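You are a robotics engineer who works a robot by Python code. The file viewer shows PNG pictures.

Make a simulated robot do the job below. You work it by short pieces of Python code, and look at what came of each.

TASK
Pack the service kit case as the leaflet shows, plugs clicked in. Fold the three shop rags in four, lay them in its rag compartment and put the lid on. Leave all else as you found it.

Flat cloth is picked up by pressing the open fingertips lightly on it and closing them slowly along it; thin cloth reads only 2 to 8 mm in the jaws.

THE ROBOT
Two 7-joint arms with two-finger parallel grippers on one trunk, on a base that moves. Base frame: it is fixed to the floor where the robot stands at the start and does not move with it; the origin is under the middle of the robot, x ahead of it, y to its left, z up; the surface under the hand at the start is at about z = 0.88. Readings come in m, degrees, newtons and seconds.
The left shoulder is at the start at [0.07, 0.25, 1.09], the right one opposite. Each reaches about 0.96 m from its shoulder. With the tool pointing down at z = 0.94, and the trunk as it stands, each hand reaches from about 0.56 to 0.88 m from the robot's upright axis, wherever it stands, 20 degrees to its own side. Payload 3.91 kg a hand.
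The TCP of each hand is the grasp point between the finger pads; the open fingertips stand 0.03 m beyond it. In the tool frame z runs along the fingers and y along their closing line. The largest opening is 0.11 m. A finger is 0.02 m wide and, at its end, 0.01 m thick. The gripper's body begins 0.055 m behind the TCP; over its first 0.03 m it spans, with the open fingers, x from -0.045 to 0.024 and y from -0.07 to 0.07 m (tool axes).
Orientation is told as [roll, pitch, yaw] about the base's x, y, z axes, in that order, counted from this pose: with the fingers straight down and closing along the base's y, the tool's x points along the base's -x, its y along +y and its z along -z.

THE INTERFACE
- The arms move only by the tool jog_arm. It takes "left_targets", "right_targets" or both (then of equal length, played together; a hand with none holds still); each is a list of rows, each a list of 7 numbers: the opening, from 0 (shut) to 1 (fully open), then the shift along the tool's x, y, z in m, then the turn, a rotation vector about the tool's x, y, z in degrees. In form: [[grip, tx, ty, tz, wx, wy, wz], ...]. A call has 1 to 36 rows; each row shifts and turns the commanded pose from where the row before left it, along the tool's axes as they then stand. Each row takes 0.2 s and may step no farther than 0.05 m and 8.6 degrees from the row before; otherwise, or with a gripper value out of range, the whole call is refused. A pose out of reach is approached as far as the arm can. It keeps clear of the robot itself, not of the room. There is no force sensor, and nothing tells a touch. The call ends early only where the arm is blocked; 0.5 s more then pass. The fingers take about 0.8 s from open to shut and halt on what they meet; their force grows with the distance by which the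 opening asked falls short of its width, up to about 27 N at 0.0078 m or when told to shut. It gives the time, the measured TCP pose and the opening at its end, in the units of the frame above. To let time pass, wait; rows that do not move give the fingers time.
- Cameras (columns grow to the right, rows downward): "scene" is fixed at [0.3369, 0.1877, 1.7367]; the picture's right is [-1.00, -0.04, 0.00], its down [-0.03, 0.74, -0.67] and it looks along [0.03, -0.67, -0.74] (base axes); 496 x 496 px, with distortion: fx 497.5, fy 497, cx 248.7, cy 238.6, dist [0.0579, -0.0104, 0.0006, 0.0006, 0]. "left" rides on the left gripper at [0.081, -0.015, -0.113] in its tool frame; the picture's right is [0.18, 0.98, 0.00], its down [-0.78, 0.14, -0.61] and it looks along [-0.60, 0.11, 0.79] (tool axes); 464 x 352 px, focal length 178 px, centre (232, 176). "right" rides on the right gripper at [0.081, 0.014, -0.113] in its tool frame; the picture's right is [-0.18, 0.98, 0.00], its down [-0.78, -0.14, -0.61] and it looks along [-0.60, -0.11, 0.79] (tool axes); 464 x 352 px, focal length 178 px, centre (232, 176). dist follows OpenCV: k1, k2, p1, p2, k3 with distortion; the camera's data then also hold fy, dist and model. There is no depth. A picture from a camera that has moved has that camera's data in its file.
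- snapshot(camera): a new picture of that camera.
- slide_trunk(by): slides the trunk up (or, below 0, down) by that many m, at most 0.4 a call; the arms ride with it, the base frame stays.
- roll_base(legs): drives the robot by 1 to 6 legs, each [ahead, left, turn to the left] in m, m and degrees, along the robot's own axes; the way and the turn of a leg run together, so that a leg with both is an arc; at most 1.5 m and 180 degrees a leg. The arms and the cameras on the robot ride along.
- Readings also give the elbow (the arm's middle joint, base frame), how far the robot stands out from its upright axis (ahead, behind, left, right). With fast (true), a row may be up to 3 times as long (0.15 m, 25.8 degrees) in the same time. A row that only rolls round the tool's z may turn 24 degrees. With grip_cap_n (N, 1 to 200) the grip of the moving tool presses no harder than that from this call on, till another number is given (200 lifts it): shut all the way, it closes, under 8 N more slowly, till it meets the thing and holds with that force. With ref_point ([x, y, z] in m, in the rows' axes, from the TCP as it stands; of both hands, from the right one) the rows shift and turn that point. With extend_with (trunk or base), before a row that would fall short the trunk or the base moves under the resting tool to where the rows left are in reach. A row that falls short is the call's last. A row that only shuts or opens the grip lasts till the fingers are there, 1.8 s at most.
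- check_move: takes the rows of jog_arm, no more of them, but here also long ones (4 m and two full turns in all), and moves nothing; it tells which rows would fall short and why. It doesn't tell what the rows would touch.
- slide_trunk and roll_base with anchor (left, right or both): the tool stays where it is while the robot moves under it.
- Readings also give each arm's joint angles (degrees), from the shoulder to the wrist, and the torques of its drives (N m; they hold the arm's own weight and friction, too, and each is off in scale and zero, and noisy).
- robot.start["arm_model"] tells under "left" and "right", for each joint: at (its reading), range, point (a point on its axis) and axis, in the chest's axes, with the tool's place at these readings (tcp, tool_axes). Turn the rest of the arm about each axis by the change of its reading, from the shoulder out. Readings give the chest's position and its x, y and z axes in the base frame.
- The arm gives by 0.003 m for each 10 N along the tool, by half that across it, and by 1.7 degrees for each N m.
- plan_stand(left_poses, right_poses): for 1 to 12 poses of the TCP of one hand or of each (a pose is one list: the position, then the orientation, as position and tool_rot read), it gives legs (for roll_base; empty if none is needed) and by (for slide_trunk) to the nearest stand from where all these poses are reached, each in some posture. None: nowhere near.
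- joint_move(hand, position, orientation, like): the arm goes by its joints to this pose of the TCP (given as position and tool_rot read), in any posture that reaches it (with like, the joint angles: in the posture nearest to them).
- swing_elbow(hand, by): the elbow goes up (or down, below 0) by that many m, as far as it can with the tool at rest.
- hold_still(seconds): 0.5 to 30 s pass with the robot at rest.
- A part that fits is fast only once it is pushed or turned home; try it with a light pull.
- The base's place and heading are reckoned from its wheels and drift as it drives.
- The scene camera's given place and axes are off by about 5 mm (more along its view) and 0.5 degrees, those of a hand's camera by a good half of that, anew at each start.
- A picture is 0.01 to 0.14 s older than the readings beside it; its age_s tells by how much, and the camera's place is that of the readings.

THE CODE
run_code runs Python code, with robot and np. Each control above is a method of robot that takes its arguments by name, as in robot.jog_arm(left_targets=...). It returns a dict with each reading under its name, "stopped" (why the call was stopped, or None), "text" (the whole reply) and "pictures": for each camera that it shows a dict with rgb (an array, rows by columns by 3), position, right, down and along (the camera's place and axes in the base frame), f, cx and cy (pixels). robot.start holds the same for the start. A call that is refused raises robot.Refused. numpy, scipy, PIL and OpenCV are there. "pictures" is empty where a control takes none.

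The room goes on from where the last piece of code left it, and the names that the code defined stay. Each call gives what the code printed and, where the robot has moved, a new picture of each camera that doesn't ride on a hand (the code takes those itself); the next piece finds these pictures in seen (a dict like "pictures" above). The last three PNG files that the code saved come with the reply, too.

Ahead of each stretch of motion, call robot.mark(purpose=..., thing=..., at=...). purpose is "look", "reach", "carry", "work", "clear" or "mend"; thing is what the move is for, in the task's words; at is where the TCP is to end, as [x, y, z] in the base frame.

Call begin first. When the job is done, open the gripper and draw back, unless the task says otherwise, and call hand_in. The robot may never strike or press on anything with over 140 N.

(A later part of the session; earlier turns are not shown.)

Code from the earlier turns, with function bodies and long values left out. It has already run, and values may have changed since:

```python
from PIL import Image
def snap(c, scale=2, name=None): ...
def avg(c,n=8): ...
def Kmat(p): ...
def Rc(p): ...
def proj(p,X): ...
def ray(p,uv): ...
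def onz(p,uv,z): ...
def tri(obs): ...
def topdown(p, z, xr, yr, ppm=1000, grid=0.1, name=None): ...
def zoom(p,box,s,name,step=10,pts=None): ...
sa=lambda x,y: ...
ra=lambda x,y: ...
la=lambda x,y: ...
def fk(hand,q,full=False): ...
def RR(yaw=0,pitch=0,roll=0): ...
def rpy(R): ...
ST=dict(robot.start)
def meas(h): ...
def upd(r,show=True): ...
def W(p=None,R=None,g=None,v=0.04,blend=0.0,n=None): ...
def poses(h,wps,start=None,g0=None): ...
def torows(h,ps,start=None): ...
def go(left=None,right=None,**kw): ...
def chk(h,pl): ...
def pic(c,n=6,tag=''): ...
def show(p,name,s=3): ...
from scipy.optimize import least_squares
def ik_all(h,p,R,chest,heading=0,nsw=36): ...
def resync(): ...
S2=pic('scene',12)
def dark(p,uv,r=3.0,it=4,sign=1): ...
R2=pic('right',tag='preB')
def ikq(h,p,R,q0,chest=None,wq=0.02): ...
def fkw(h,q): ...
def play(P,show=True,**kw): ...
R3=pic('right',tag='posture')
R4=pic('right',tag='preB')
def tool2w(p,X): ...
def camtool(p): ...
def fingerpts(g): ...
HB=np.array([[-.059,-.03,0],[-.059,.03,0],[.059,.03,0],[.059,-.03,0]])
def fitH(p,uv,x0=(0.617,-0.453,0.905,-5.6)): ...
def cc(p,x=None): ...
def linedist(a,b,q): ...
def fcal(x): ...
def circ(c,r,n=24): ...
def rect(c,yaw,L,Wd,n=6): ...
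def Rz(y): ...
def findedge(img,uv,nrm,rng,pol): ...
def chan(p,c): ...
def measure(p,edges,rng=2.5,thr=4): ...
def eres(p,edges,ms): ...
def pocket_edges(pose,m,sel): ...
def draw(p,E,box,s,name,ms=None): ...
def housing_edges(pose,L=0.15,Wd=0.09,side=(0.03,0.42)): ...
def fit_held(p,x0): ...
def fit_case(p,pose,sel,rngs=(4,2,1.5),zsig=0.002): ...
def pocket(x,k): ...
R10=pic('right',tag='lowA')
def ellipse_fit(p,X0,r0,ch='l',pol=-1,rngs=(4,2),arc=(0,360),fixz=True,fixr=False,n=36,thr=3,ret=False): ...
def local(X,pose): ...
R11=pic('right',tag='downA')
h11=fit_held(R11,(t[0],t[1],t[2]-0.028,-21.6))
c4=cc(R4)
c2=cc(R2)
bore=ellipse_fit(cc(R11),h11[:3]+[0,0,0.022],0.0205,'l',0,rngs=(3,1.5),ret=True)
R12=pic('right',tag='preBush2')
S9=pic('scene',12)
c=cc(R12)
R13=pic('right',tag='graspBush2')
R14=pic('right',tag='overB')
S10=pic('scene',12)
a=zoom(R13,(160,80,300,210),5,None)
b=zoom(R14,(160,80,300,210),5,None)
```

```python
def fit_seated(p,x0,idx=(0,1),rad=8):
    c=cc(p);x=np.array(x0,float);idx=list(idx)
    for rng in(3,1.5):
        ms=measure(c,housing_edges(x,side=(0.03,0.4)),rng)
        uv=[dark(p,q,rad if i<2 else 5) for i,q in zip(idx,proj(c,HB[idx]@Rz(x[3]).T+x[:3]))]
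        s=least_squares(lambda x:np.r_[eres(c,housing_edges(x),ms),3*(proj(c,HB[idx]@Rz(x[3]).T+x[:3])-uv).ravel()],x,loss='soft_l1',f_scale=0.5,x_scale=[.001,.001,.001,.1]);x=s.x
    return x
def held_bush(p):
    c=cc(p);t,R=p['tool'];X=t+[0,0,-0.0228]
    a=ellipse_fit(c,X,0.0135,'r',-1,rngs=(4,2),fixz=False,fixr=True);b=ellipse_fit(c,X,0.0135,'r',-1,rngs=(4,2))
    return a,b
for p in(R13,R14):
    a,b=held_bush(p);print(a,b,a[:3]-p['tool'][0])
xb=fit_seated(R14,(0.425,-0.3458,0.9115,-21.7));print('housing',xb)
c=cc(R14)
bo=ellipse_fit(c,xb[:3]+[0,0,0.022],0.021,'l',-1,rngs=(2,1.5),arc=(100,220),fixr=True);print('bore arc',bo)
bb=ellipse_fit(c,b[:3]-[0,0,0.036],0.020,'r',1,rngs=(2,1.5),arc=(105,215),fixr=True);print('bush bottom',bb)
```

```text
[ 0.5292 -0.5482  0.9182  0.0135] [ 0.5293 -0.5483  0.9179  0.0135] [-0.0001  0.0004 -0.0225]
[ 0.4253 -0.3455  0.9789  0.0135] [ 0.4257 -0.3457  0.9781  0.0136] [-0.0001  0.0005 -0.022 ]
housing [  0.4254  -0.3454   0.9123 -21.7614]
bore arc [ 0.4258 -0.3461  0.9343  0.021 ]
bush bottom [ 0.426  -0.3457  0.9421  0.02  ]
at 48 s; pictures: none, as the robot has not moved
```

```python
go(right=[W((0.4253,-0.3460,0.988),v=0.007),W((0.4253,-0.3460,0.9645),v=0.008)])
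R15=pic('right',tag='inB');S11=pic('scene',12)
a,b=held_bush(R15);print(a,a[:3]-R15['tool'][0])
zoom(R15,(130,20,400,210),5,'b.png');zoom(S11,(170,260,270,350),10,'c.png')
```

```text
t 49.1
  right [0.4243, -0.3459, 0.9664] [0.3, 0.0, -21.4] gap 0.048 q [69.5, 30.1, -81.5, 120.5, 73.4, -96.8, 109.3] 
    err mm [-1.   0.1  1.9] [ 0.28 -0.11  0.4 ] tq [28.82, 1.63, 8.31, 2.2, -0.98, -0.07, -0.05]
  > right joints allow a turn about the tool's z of: [70.0, -280.0]
[ 0.4251 -0.3458  0.9426  0.0135] [ 0.0008  0.0001 -0.0238]
at 49 s; pictures: scene, b.png, c.png
```

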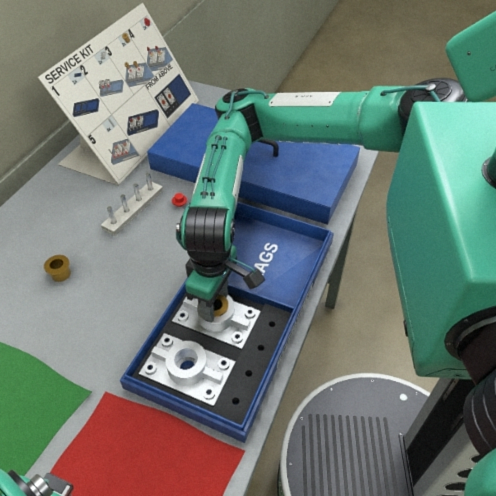

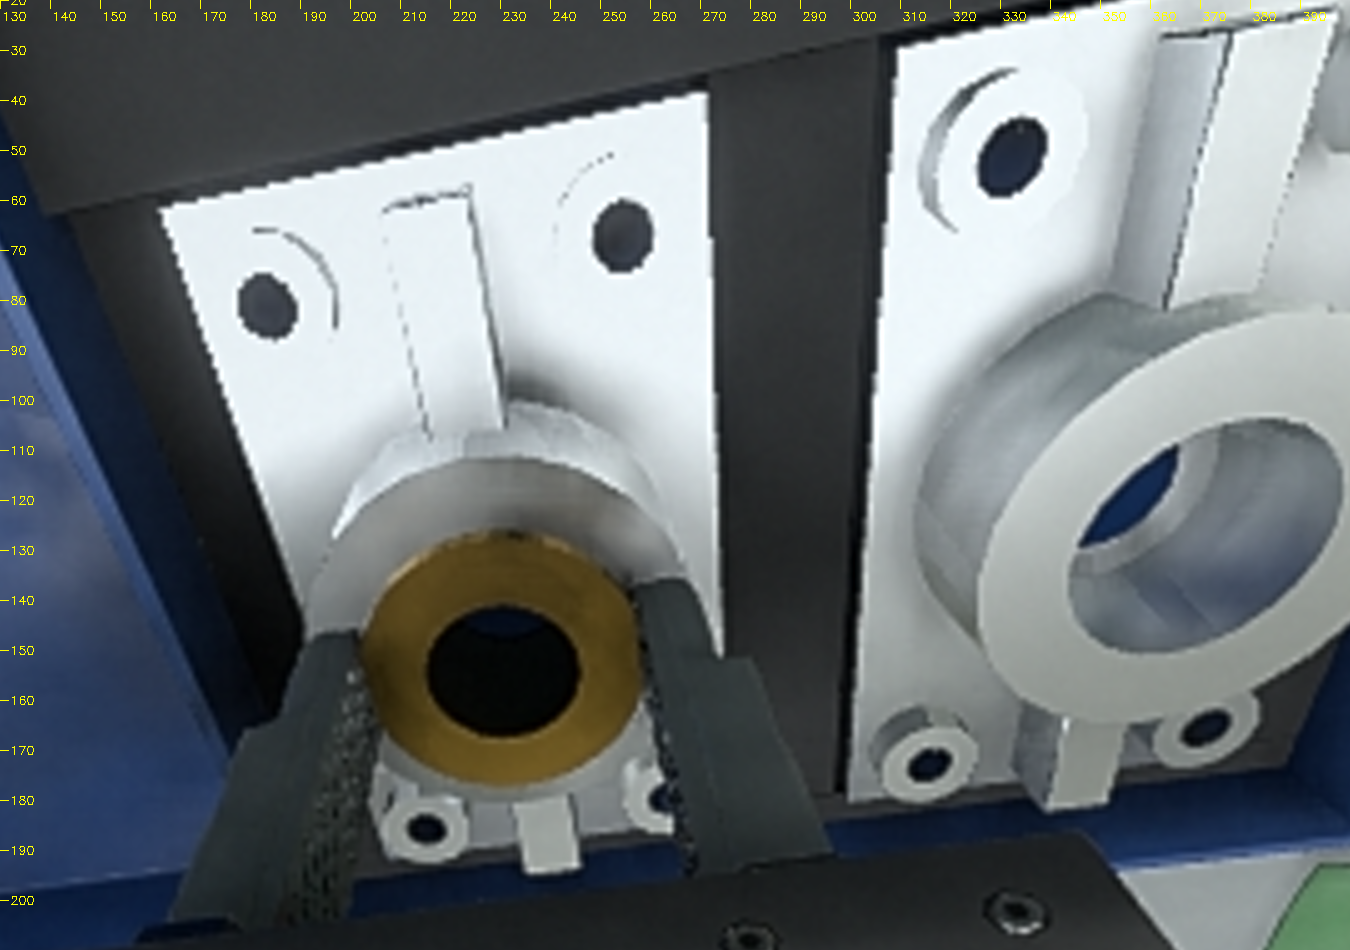

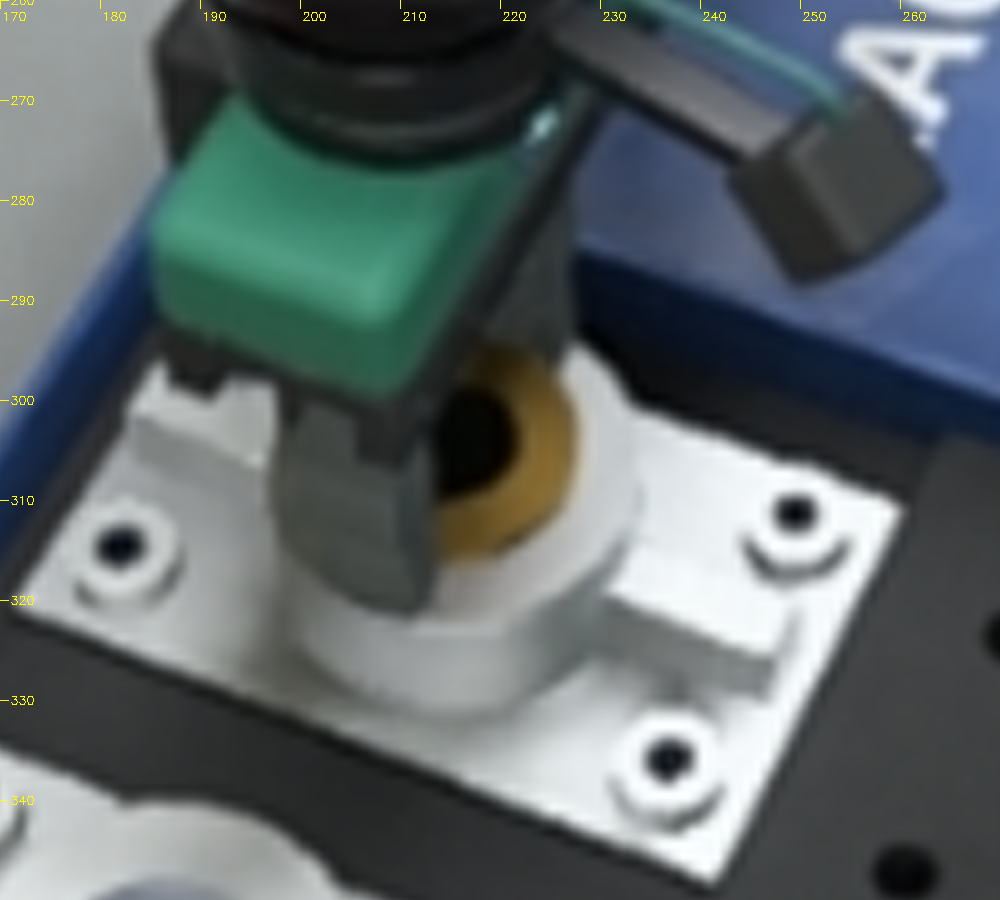

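```python
robot.mark(purpose='clear',thing='bushing',at=[0.4253,-0.346,0.985])
go(right=[W((0.4253,-0.3460,0.9667),g=0.56,n=2),W((0.4253,-0.3460,0.985),g=0.6,v=0.015)])
R16=pic('right',tag='afterB');S12=pic('scene',12)
c=cc(R16);xb=fit_seated(R16,(0.425,-0.3458,0.9115,-21.7),idx=(0,1,2,3));print('housing',xb)
a=ellipse_fit(c,xb[:3]+[0,0,0.027],0.0135,'r',-1,rngs=(4,2),fixz=False,fixr=True);print(a, a[:3]-xb[:3])
a=ellipse_fit(c,xb[:3]+[0,0,0.027],0.025,'rb',1,rngs=(4,2),fixz=False,fixr=True);print(a, a[:3]-xb[:3])
zoom(R16,(130,20,400,210),5,'b.png');zoom(S12,(170,260,270,350),10,'c.png')
```

```text
t 50.5
  right [0.4247, -0.3465, 0.9855] [0.0, 0.0, -21.5] gap 0.0663 q [71.0, 29.8, -80.0, 121.0, 75.8, -98.5, 110.1] 
    err mm [-0.6 -0.5  0.5] [0.  0.  0.3] tq [28.69, 0.76, 7.85, 2.57, -0.11, -0.02, -0.01]
  > right joints allow a turn about the tool's z of: [60.0, -280.0]
housing [  0.4259  -0.3445   0.9119 -21.8159]
[ 0.4253 -0.3446  0.9401  0.0135] [-0.0005 -0.0001  0.0282]
[ 0.4244 -0.3439  0.9415  0.025 ] [-0.0015  0.0006  0.0295]
at 51 s; pictures: scene, b.png, c.png
```

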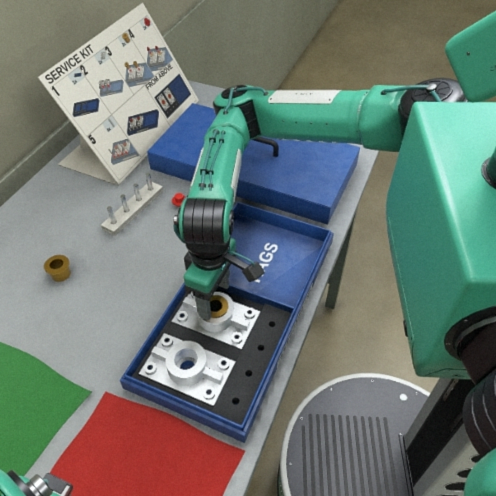

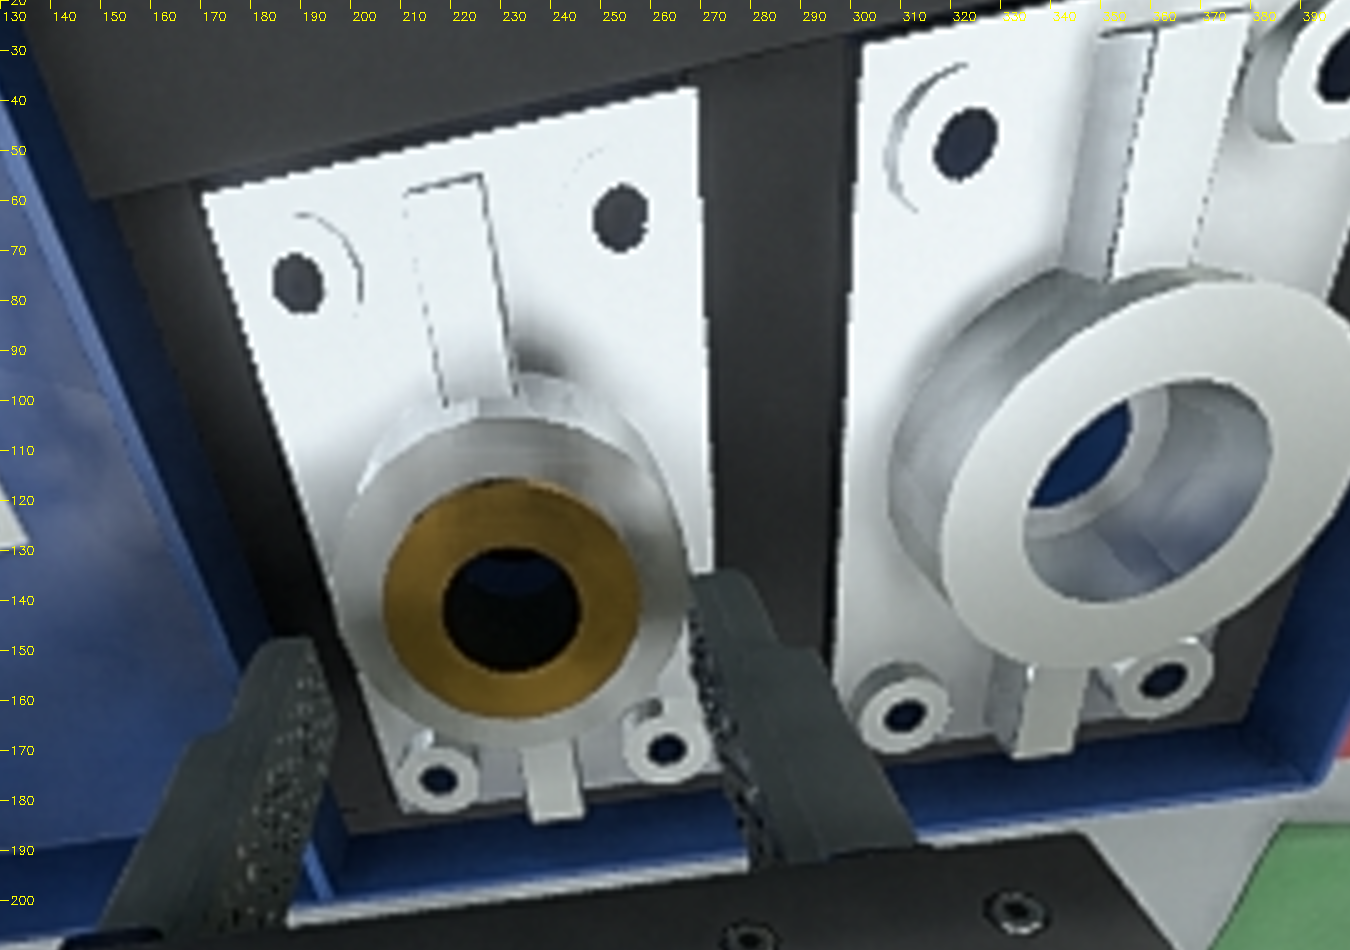

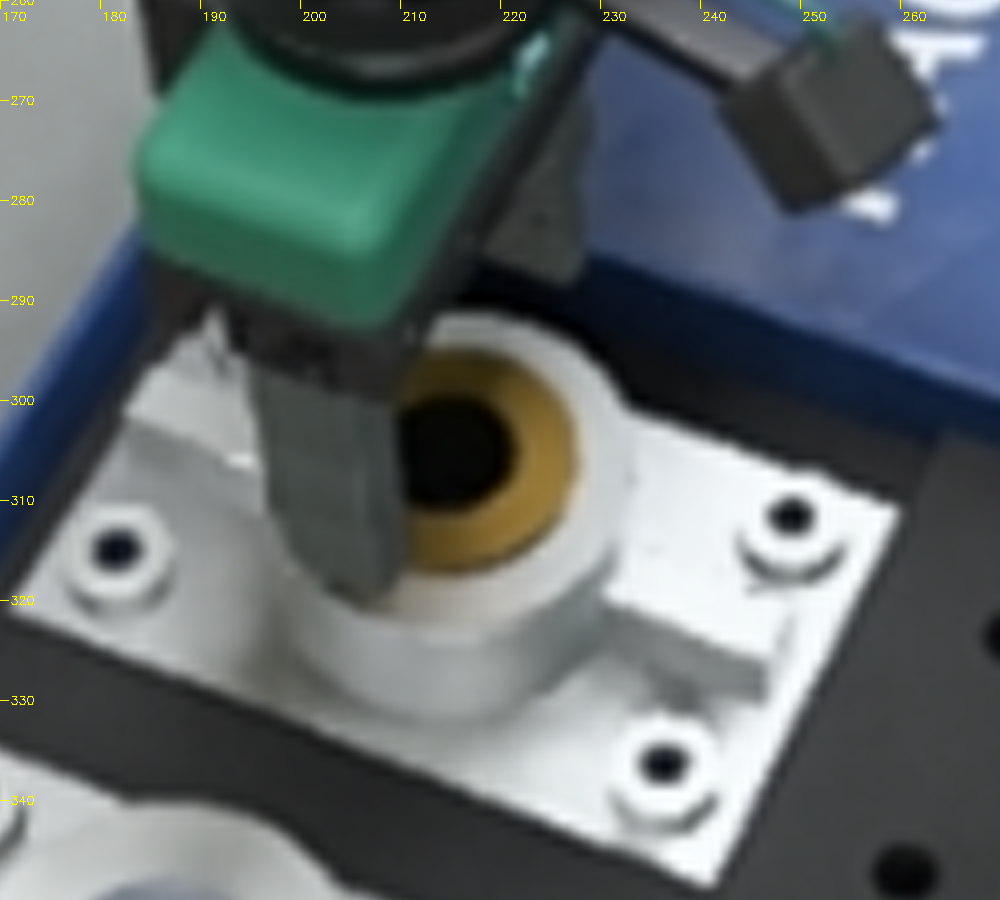

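```python
robot.mark(purpose='reach',thing='second bushing',at=[0.773,-0.451,0.942])
go(right=[W((0.46,-0.356,1.0),g=0.62,v=0.035,blend=0.02),W((0.773,-0.451,0.99),RR(-21.6),0.64,v=0.045,blend=0.015),W((0.773,-0.451,0.975),v=0.02)])
R17=pic('right',tag='preBush1')
c=cc(R17)
for z in(0.917,0.92):
    X=np.array([0.773,-0.451,z]);a=ellipse_fit(c,X,0.0135,'r',-1,rngs=(6,3,2));b=ellipse_fit(c,a[:3],0.025,'rb',1,rngs=(5,2));print(a,b)
show(R17,'a.png')
```

```text
t 53.1
  right [0.7732, -0.4506, 0.9753] [-0.2, 0.0, -21.5] gap 0.0694 q [79.5, 15.5, -77.4, 46.8, 75.8, -90.1, 51.6] 
    err mm [0.2 0.4 0.3] [-0.19  0.07  0.1 ] tq [42.6, -0.11, 6.45, 3.4, -0.03, -0.25, -0.04]
  > right joints allow a turn about the tool's z of: [120.0, -220.0]
[ 0.775  -0.4525  0.917   0.0138] [ 0.7749 -0.4524  0.917   0.0256]
[ 0.7738 -0.4517  0.92    0.0136] [ 0.7736 -0.4515  0.92    0.0251]
at 53 s; pictures: scene, a.png
```

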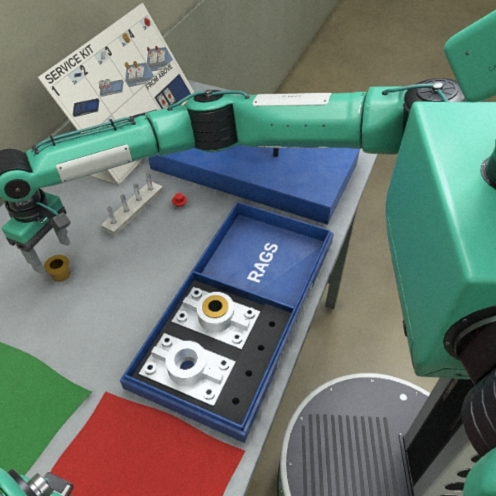

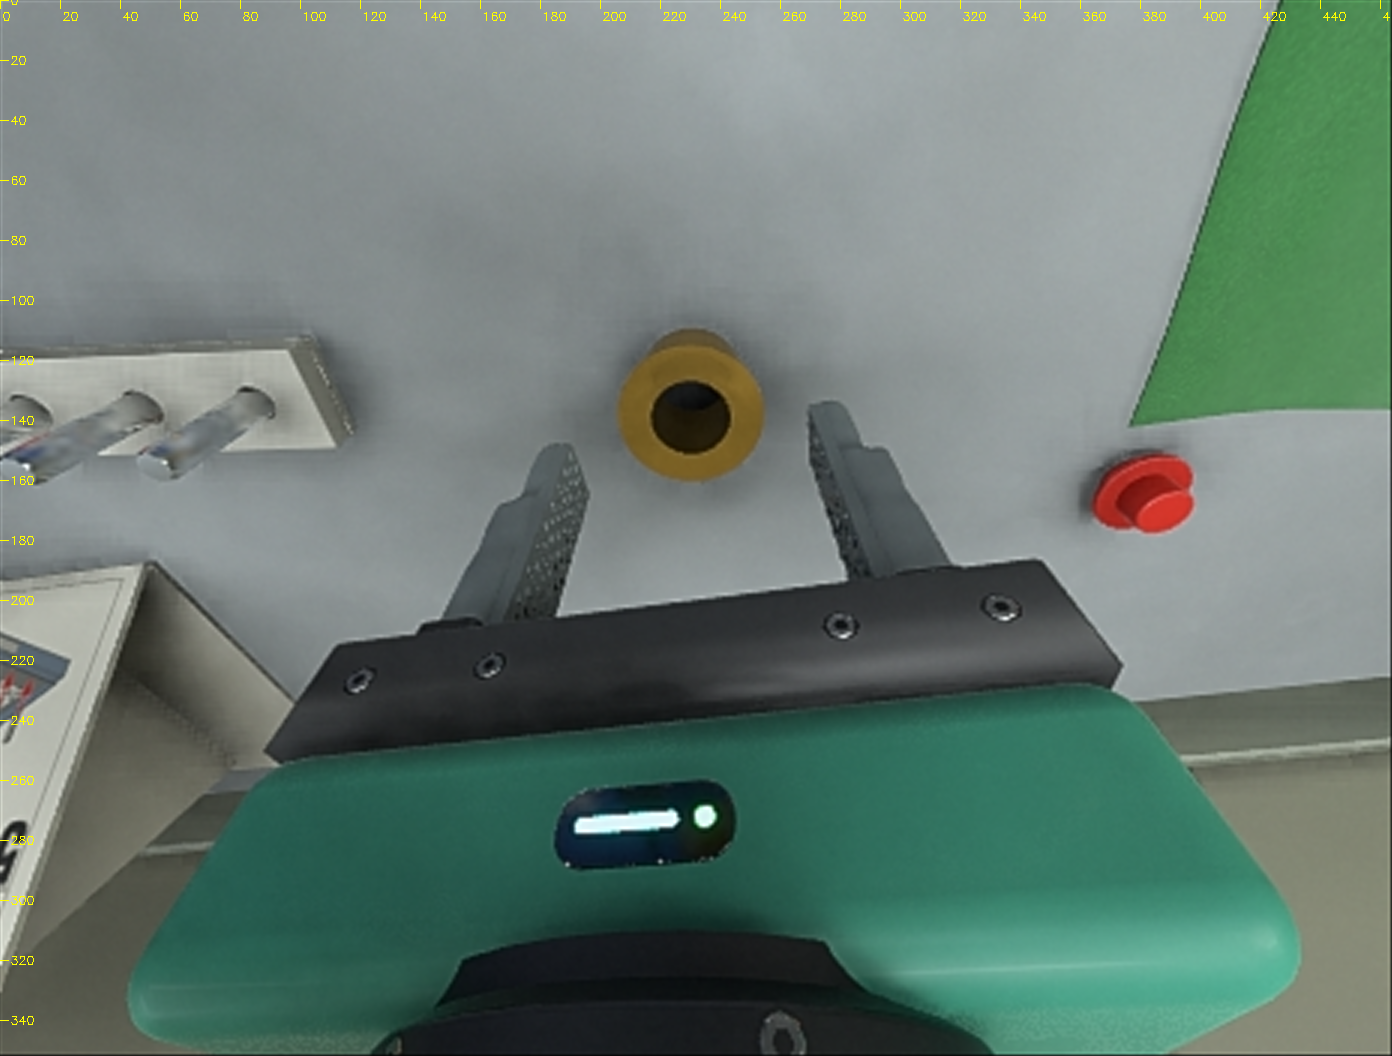

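```python
go(right=[W((0.7732,-0.4518,0.9435),v=0.015),W(g=0.3,n=1)])
assert 0.044<ST['right_finger_gap']<0.053
robot.mark(purpose='carry',thing='second bushing',at=[0.469,-0.2342,0.967])
go(right=[W((0.7732,-0.4518,1.02),v=0.03,blend=0.035),W((0.469,-0.2342,1.02),RR(-21.8),v=0.04,blend=0.012),W((0.469,-0.2342,1.003),v=0.012)])
R18=pic('right',tag='overA');S13=pic('scene',12)
a,b=held_bush(R18);print('bush',a,b,a[:3]-R18['tool'][0])
xa=fit_seated(R18,(0.4685,-0.2338,0.911,-21.4));print('housing',xa)
c=cc(R18)
print('bore arc',ellipse_fit(c,xa[:3]+[0,0,0.022],0.021,'l',-1,rngs=(2,1.5),arc=(100,220),fixr=True))
print('bush bottom',ellipse_fit(c,a[:3]-[0,0,0.036],0.020,'r',1,rngs=(2,1.5),arc=(105,215),fixr=True))
zoom(R18,(60,20,330,210),5,'b.png');zoom(S13,(140,310,240,400),10,'c.png')
```

```text
t 55.1
  right [0.7738, -0.451, 0.9428] [-0.1, -0.3, -21.4] gap 0.0496 q [77.7, 15.1, -79.1, 45.5, 75.8, -86.7, 51.0] 
    err mm [ 0.6  0.8 -0.7] [-0.2  -0.24  0.2 ] tq [44.12, 0.52, 6.6, 3.07, -0.04, -0.05, 0.11]
  > right joints allow a turn about the tool's z of: [120.0, -220.0]
t 58.2
  right [0.4685, -0.235, 1.0033] [0.1, 0.1, -21.5] gap 0.0496 q [74.5, 12.9, -79.9, 104.0, 76.5, -99.6, 110.0] 
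    err mm [-0.5 -0.8  0.3] [0.13 0.06 0.3 ] tq [33.76, -1.41, 9.15, 2.41, 0.04, -0.07, -0.07]
  > right joints allow a turn about the tool's z of: [60.0, -280.0]
bush [ 0.468  -0.2343  0.981   0.0135] [ 0.4682 -0.2345  0.9805  0.0136] [-0.0005  0.0007 -0.0223]
housing [  0.4692  -0.2337   0.9118 -21.4824]
bore arc [ 0.4695 -0.2345  0.9338  0.021 ]
bush bottom [ 0.4685 -0.2345  0.945   0.02  ]
at 58 s; pictures: scene, b.png, c.png
```

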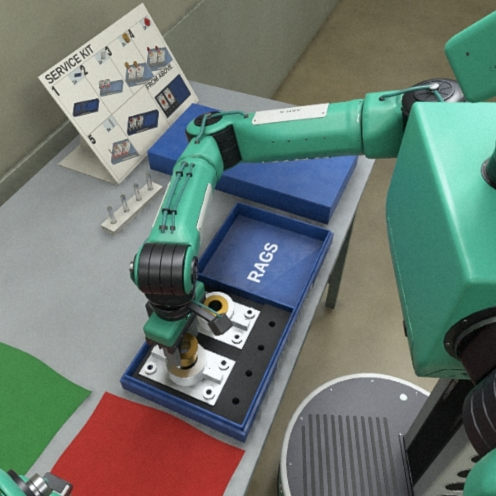

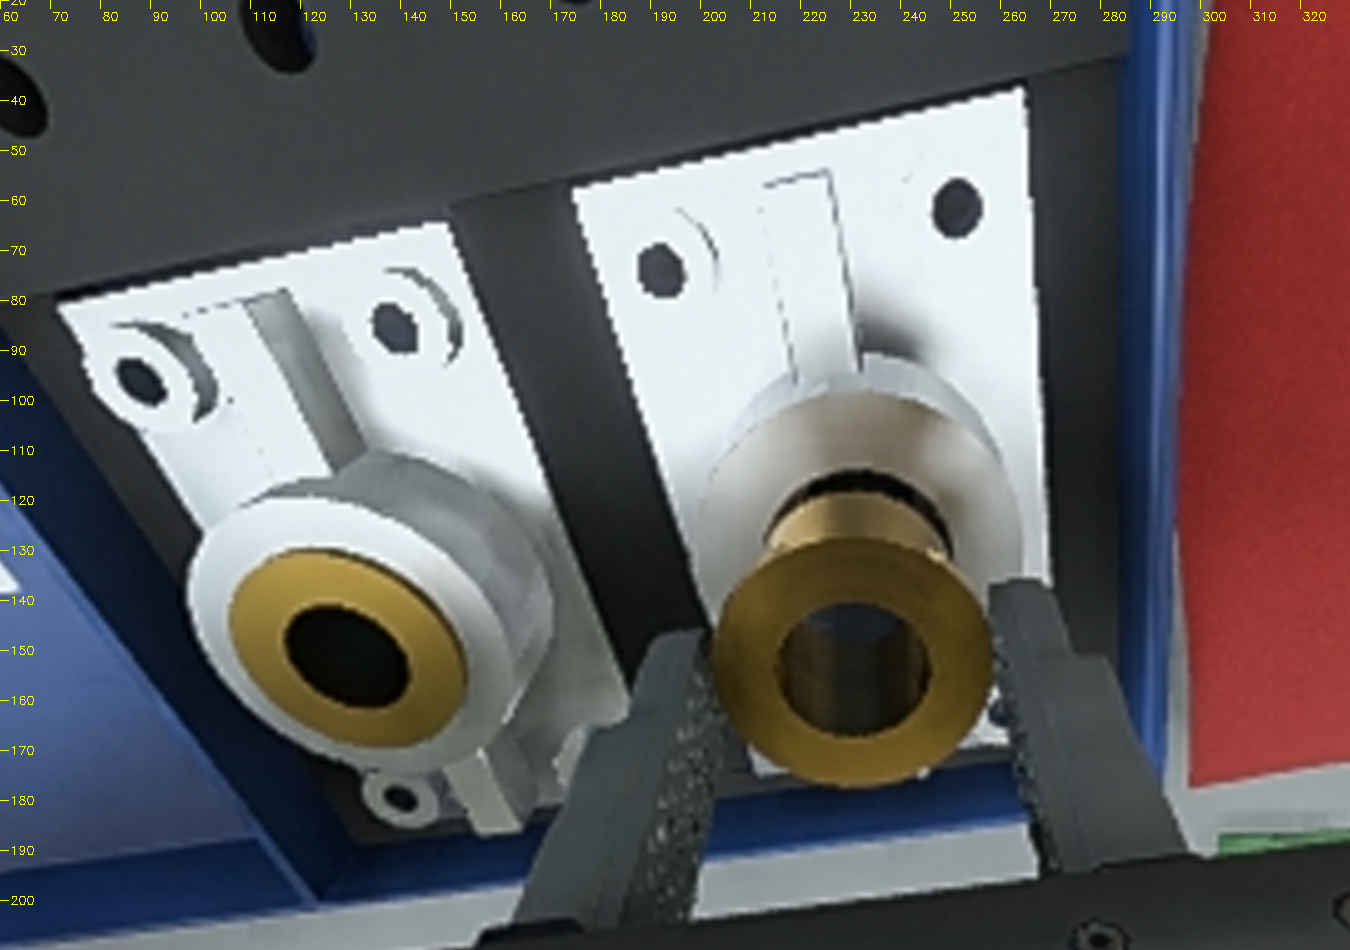

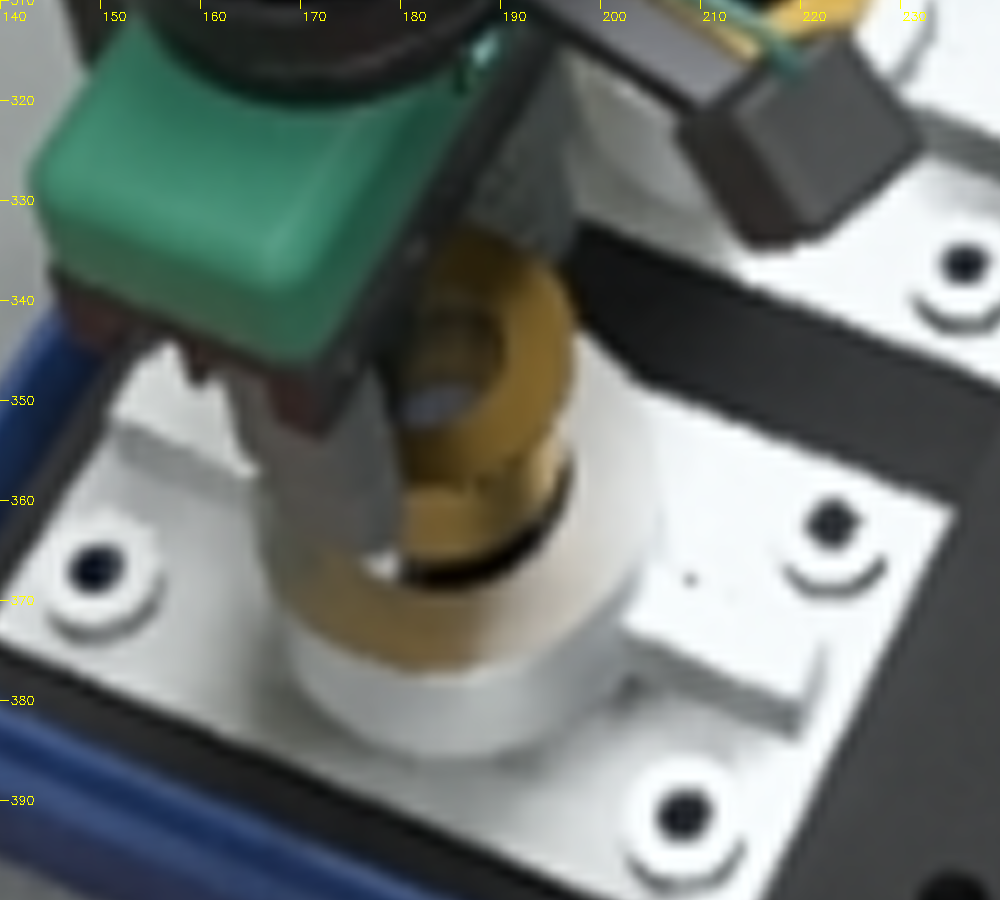

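```python
go(right=[W((0.4697,-0.2344,0.996),v=0.007),W((0.4697,-0.2344,0.9668),v=0.007)])
R19=pic('right',tag='inA')
a,b=held_bush(R19);print(a,a[:3]-R19['tool'][0])
zoom(R19,(60,20,330,210),5,'b.png')
# plug 1 from the pictures so far
for p,uv in((R4,(25,119.3)),(R2,(80.3,111)),(R3,(248.7,146.5)),(R10,(68.5,266.5))): print(p['tag'],onz(cc(p),uv,0.908))
print(tri([(cc(R4),(25,119.3)),(cc(R3),(248.7,146.5)),(cc(R10),(68.5,266.5))]))
```

```text
t 60.1
  right [0.4705, -0.2349, 0.968] [0.0, -0.2, -21.7] gap 0.048 q [72.5, 13.1, -82.8, 102.9, 73.5, -96.6, 109.2] 
    err mm [ 0.8 -0.5  1.2] [-0.07 -0.19  0.1 ] tq [32.67, -2.58, 8.71, 3.54, 0.48, -0.1, -0.02]
  > right joints allow a turn about the tool's z of: [70.0, -280.0]
[ 0.465  -0.2318  0.9591  0.0135] [-0.0055  0.0031 -0.0089]
preB [ 0.5467 -0.677   0.908 ]
preB [ 0.543  -0.6802  0.908 ]
posture [ 0.5394 -0.6822  0.908 ]
lowA [ 0.5402 -0.6691  0.908 ]
(array([ 0.5448, -0.6832,  0.9023]), [0.0022, 0.0021, 0.0007])
at 60 s; pictures: scene, b.png
```

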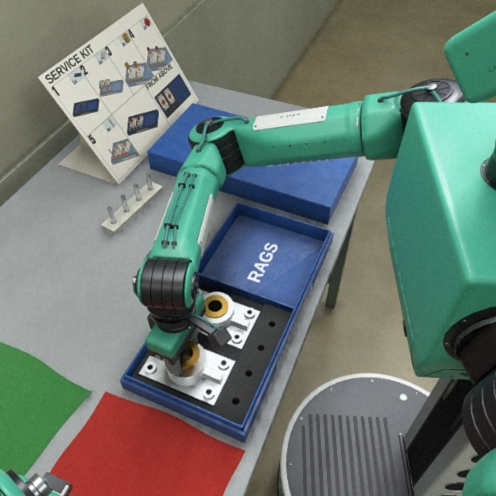

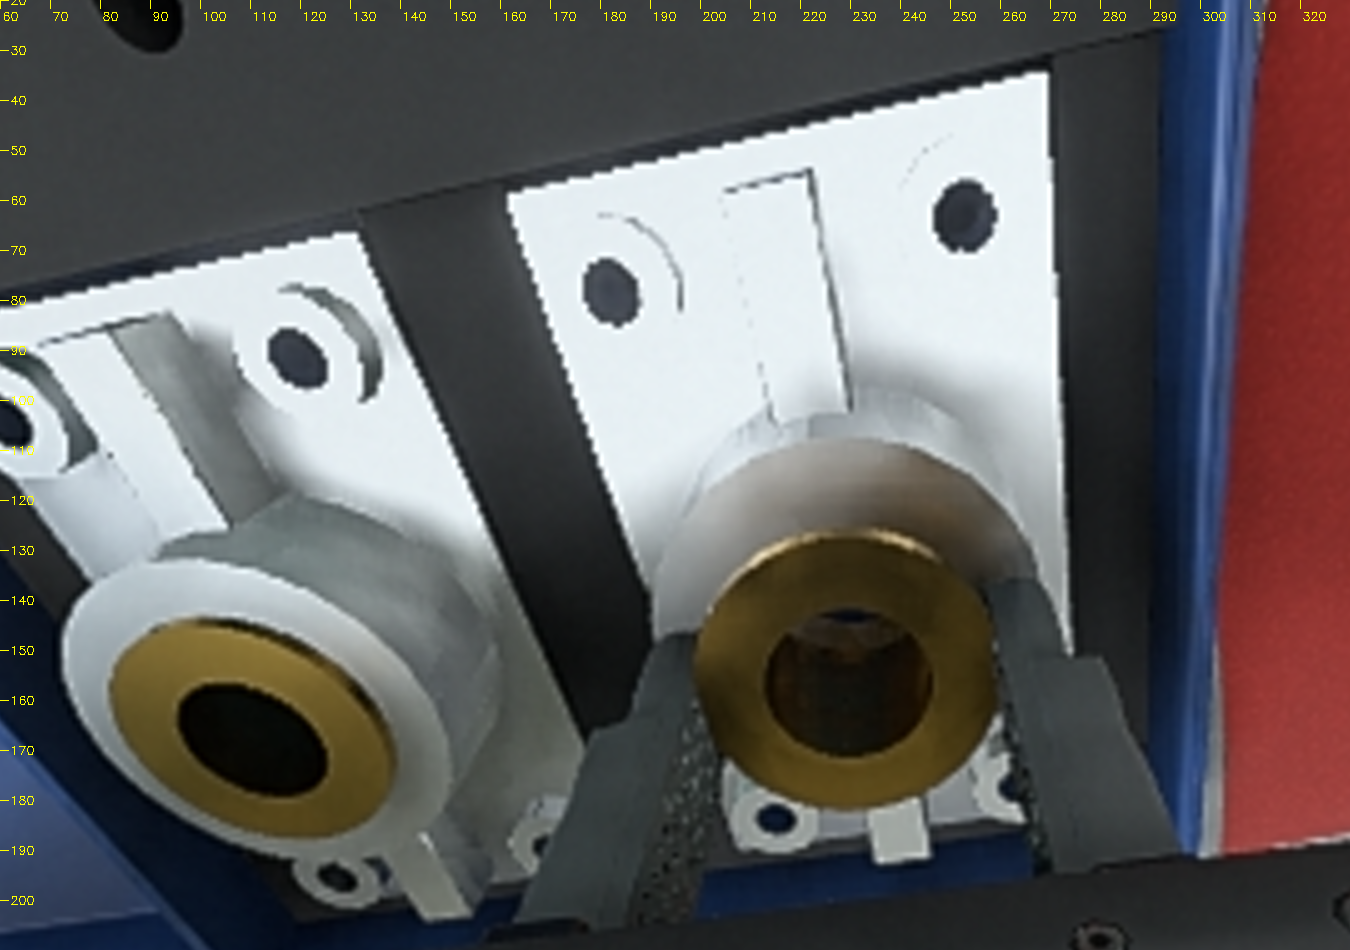

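```python
S14=pic('scene',12);c=cc(R19)
xa2=fit_seated(R19,(0.4692,-0.2337,0.9118,-21.5));print('housing',xa2)
def circ3(X,n,r,N=48):
    n=n/np.linalg.norm(n);e1=np.cross([0,1.,0],n);e1/=np.linalg.norm(e1);e2=np.cross(n,e1);a=np.linspace(0,2*np.pi,N,endpoint=False)
    return X+r*(np.cos(a)[:,None]*e1+np.sin(a)[:,None]*e2)
def onplane(p,Q,X,n):
    d=ray(p,Q);t=((X-p['position'])@n)/(d@n);return p['position']+d*t[:,None]
e1=ellipse_fit(c,np.array([0.465,-0.2318,0.959]),0.0135,'r',-1,rngs=(3,2),fixz=False,fixr=True,ret=True)
e2=ellipse_fit(c,np.array([0.465,-0.2318,0.959]),0.0235,'rb',1,rngs=(5,3),fixz=True,fixr=False,ret=True,arc=(-90,60))
def f(x):
    n=np.array([x[3],x[4],1]);n/=np.linalg.norm(n)
    return np.r_[np.linalg.norm(onplane(c,e1[1],x[:3],n)-x[:3],axis=1)-0.0135,np.linalg.norm(onplane(c,e2[1],x[:3],n)-x[:3],axis=1)-0.025]*1000
for t0 in(-.2,0,.2):
    s=least_squares(f,[0.467,-0.233,0.955,t0,0],loss='soft_l1',f_scale=0.2,x_scale=[.001]*3+[.05]*2);print(s.x,s.cost)
zoom(S14,(140,310,240,400),10,'c.png');zoom(R19,(185,100,275,195),12,'b.png',pts=np.r_[e1[1],e2[1]])
print(ST['right_joint torques'])
```

```text
housing [  0.4688  -0.2341   0.911  -21.4628]
[ 0.4666 -0.2329  0.9555 -0.0372  0.0434] 1.3866515270799809
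[ 0.4666 -0.2329  0.9555 -0.0372  0.0434] 1.3866515270807074
[ 0.4666 -0.2329  0.9555 -0.0372  0.0434] 1.3866515270817834
[32.67, -2.58, 8.71, 3.54, 0.48, -0.1, -0.02]
at 60 s; pictures: c.png, b.png
```

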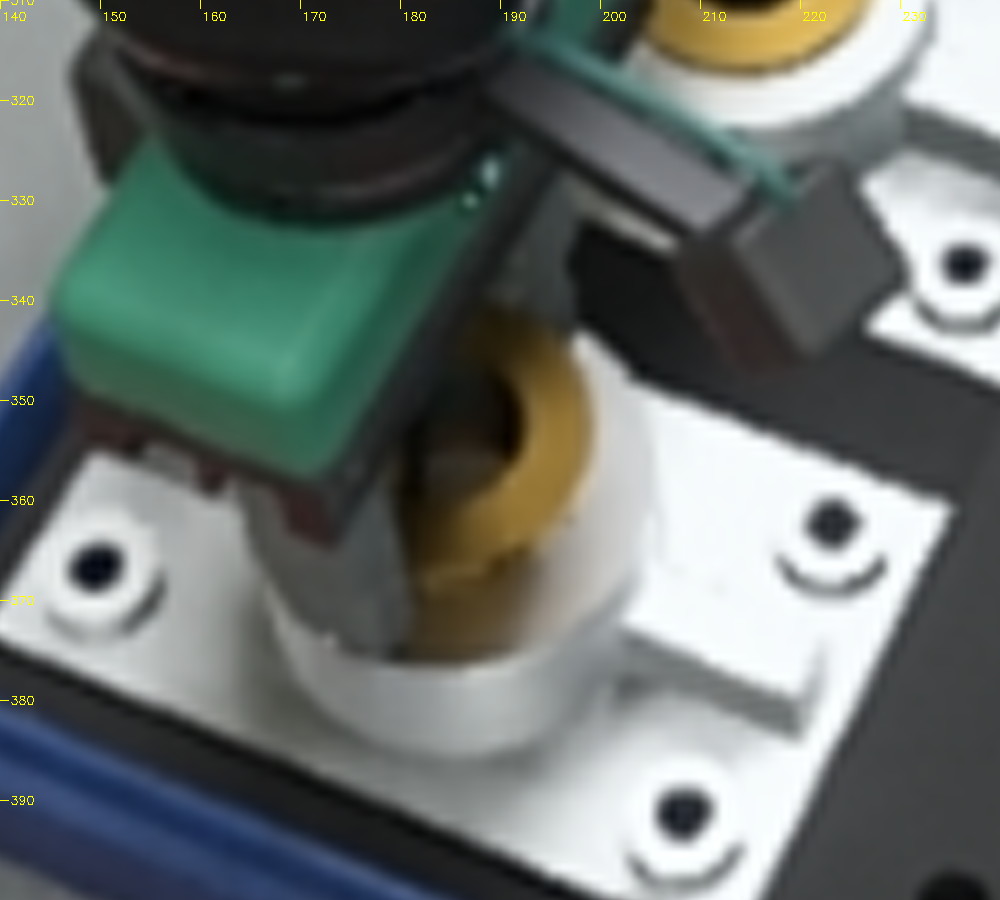

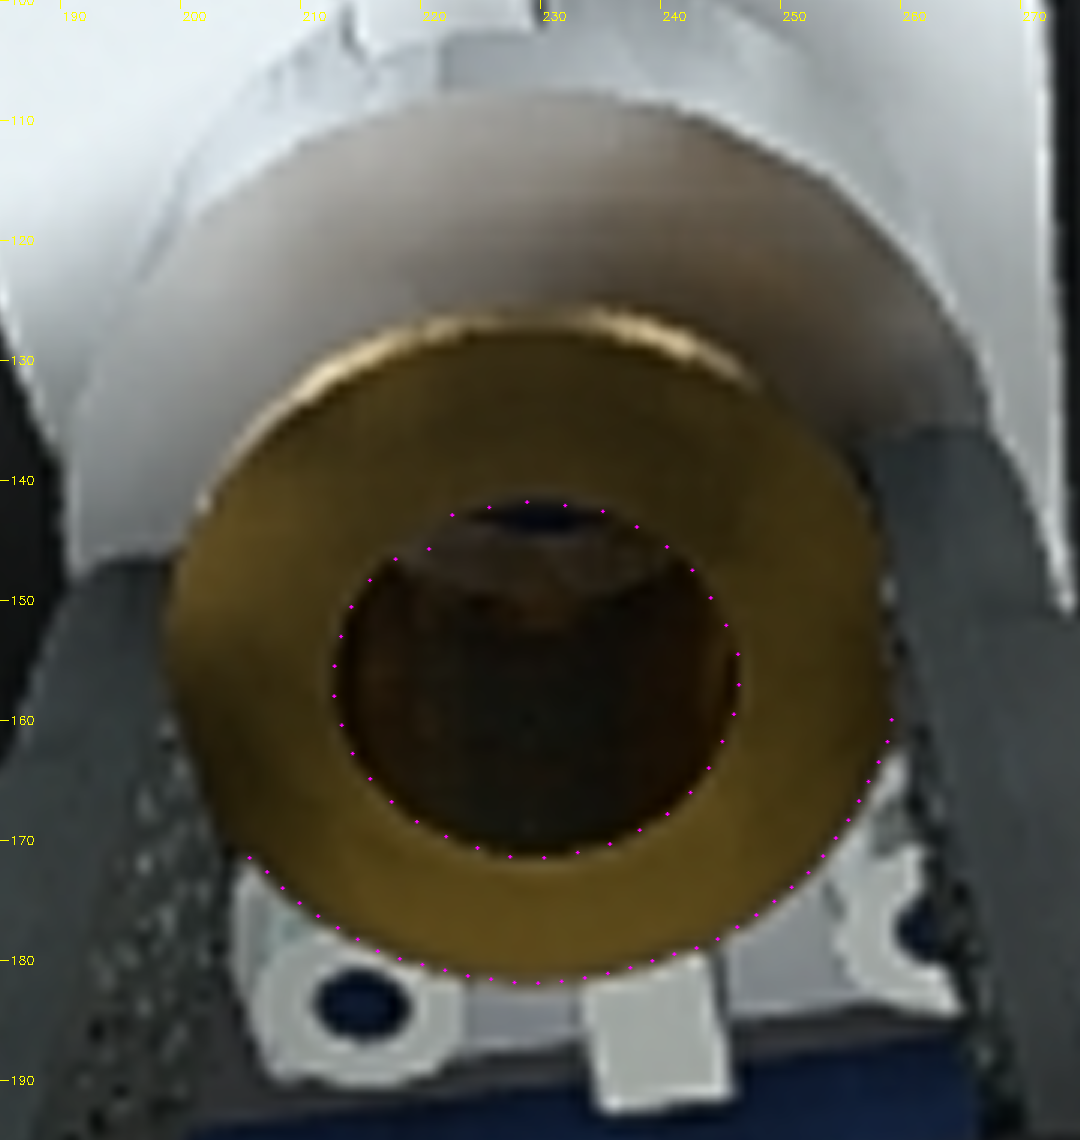

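```python
robot.mark(purpose='mend',thing='second bushing',at=[0.4697,-0.2344,0.97])
go(right=[W((0.4693,-0.2342,0.970),g=0.58,n=2),W(n=1)])
R20=pic('right',tag='inA2');S14=pic('scene',12);c=cc(R20)
print(ellipse_fit(c,np.array([0.469,-0.234,0.945]),0.0135,'r',-1,rngs=(5,3,2),fixz=False,fixr=True))
zoom(S14,(140,310,240,400),10,'c.png');zoom(R20,(130,60,330,210),6,'b.png')
```

```text
t 61.2
  right [0.4687, -0.2349, 0.9705] [0.0, -0.1, -21.6] gap 0.0639 q [72.6, 13.1, -82.6, 103.1, 73.8, -96.8, 109.4] 
    err mm [-0.6 -0.7  0.5] [-0.04 -0.09  0.2 ] tq [32.22, -1.57, 8.89, 3.03, -0.01, -0.03, -0.09]
  > right joints allow a turn about the tool's z of: [70.0, -280.0]
[ 0.4675 -0.2338  0.9409  0.0135]
at 61 s; pictures: scene, c.png, b.png
```

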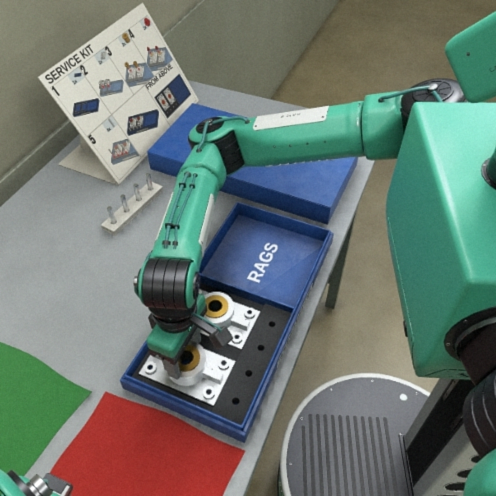

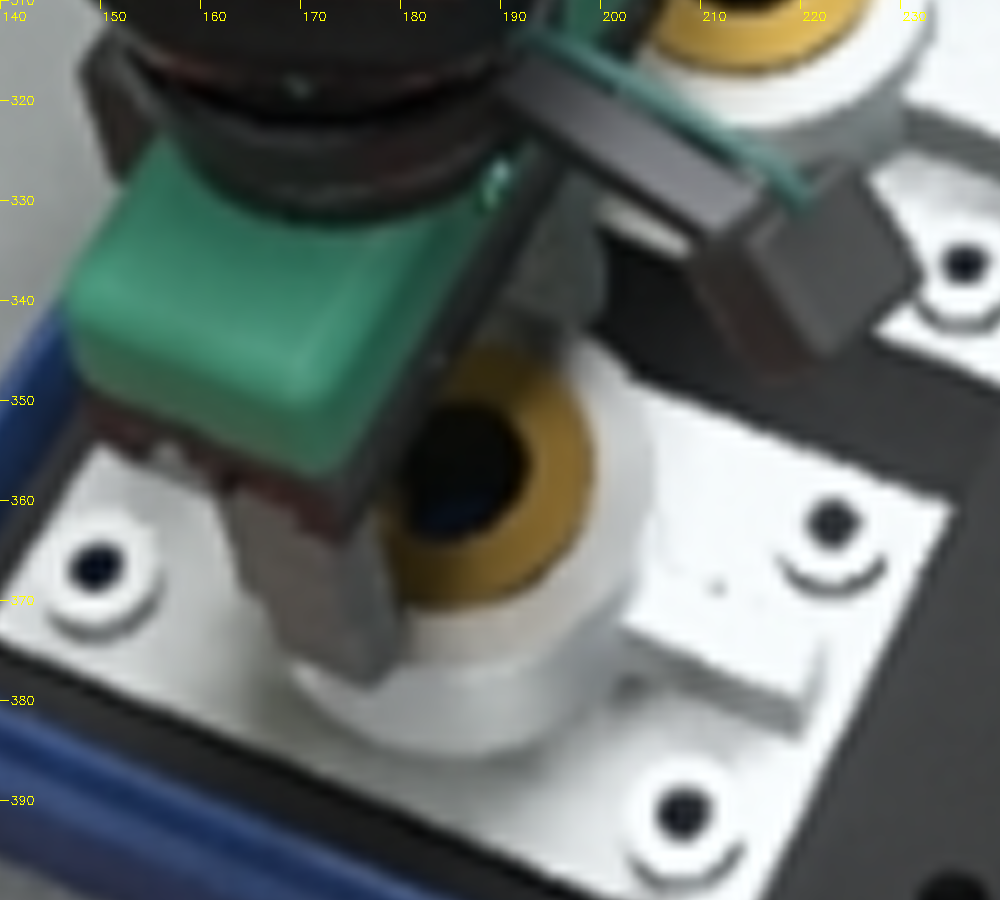

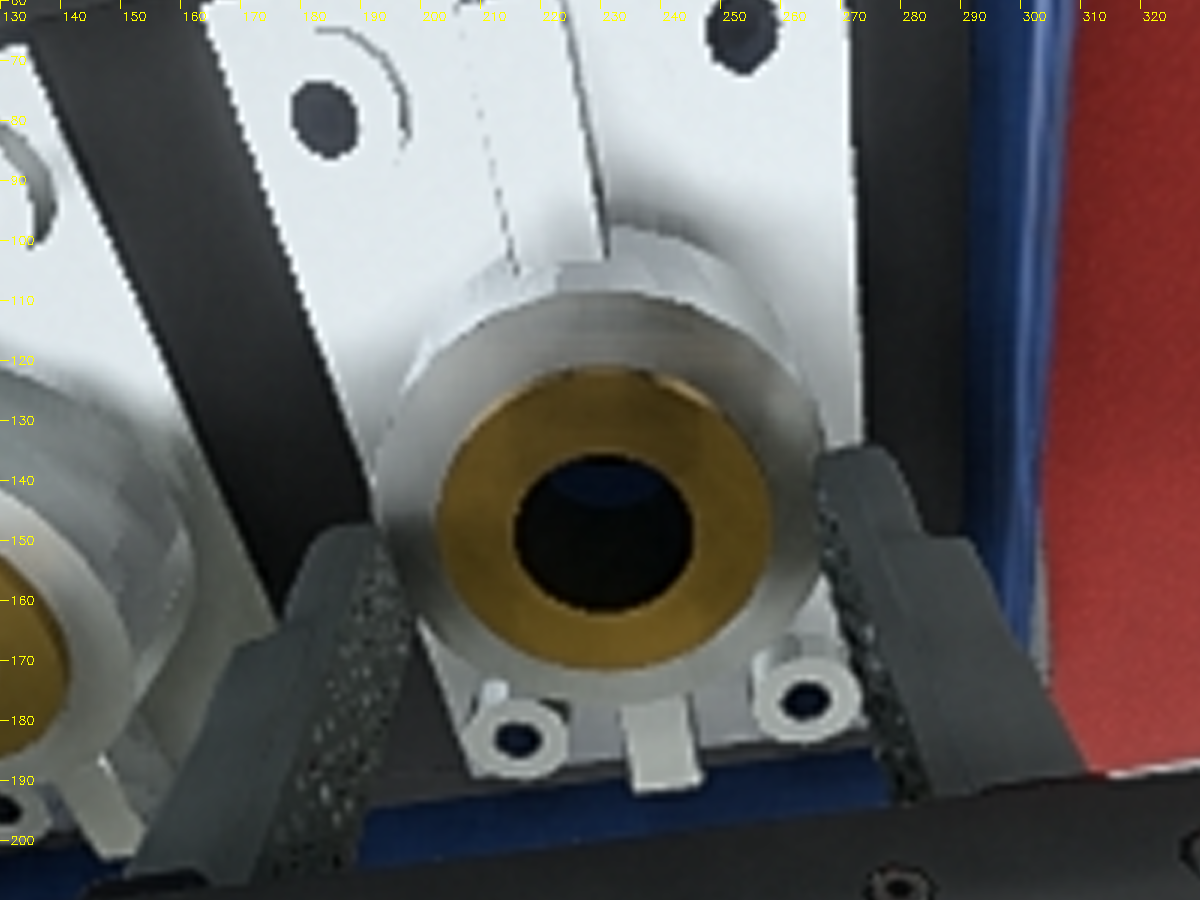

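```python
robot.mark(purpose='reach',thing='plug',at=[0.545,-0.682,0.926])
go(right=[W((0.4693,-0.2342,1.005),g=0.58,v=0.03,blend=0.02),W((0.545,-0.682,1.0),RR(-21.6),0.42,v=0.045,blend=0.02),W((0.545,-0.682,0.955),v=0.022)])
R21=pic('right',tag='prePlug1');S15=pic('scene',12)
show(R21,'a.png');zoom(R21,(200,100,260,165),16,'b.png')
```

```text
t 65.2
  right [0.5468, -0.6816, 0.9551] [0.0, 0.2, -21.4] gap 0.0459 q [68.0, 64.1, -75.3, 101.1, 79.8, -86.6, 57.4] 
    err mm [1.8 0.4 0.1] [0.07 0.19 0.2 ] tq [25.15, 6.6, 8.86, 3.15, -0.15, -0.25, 0.08]
  > right joints allow a turn about the tool's z of: [110.0, -230.0]
at 65 s; pictures: scene, a.png, b.png
```

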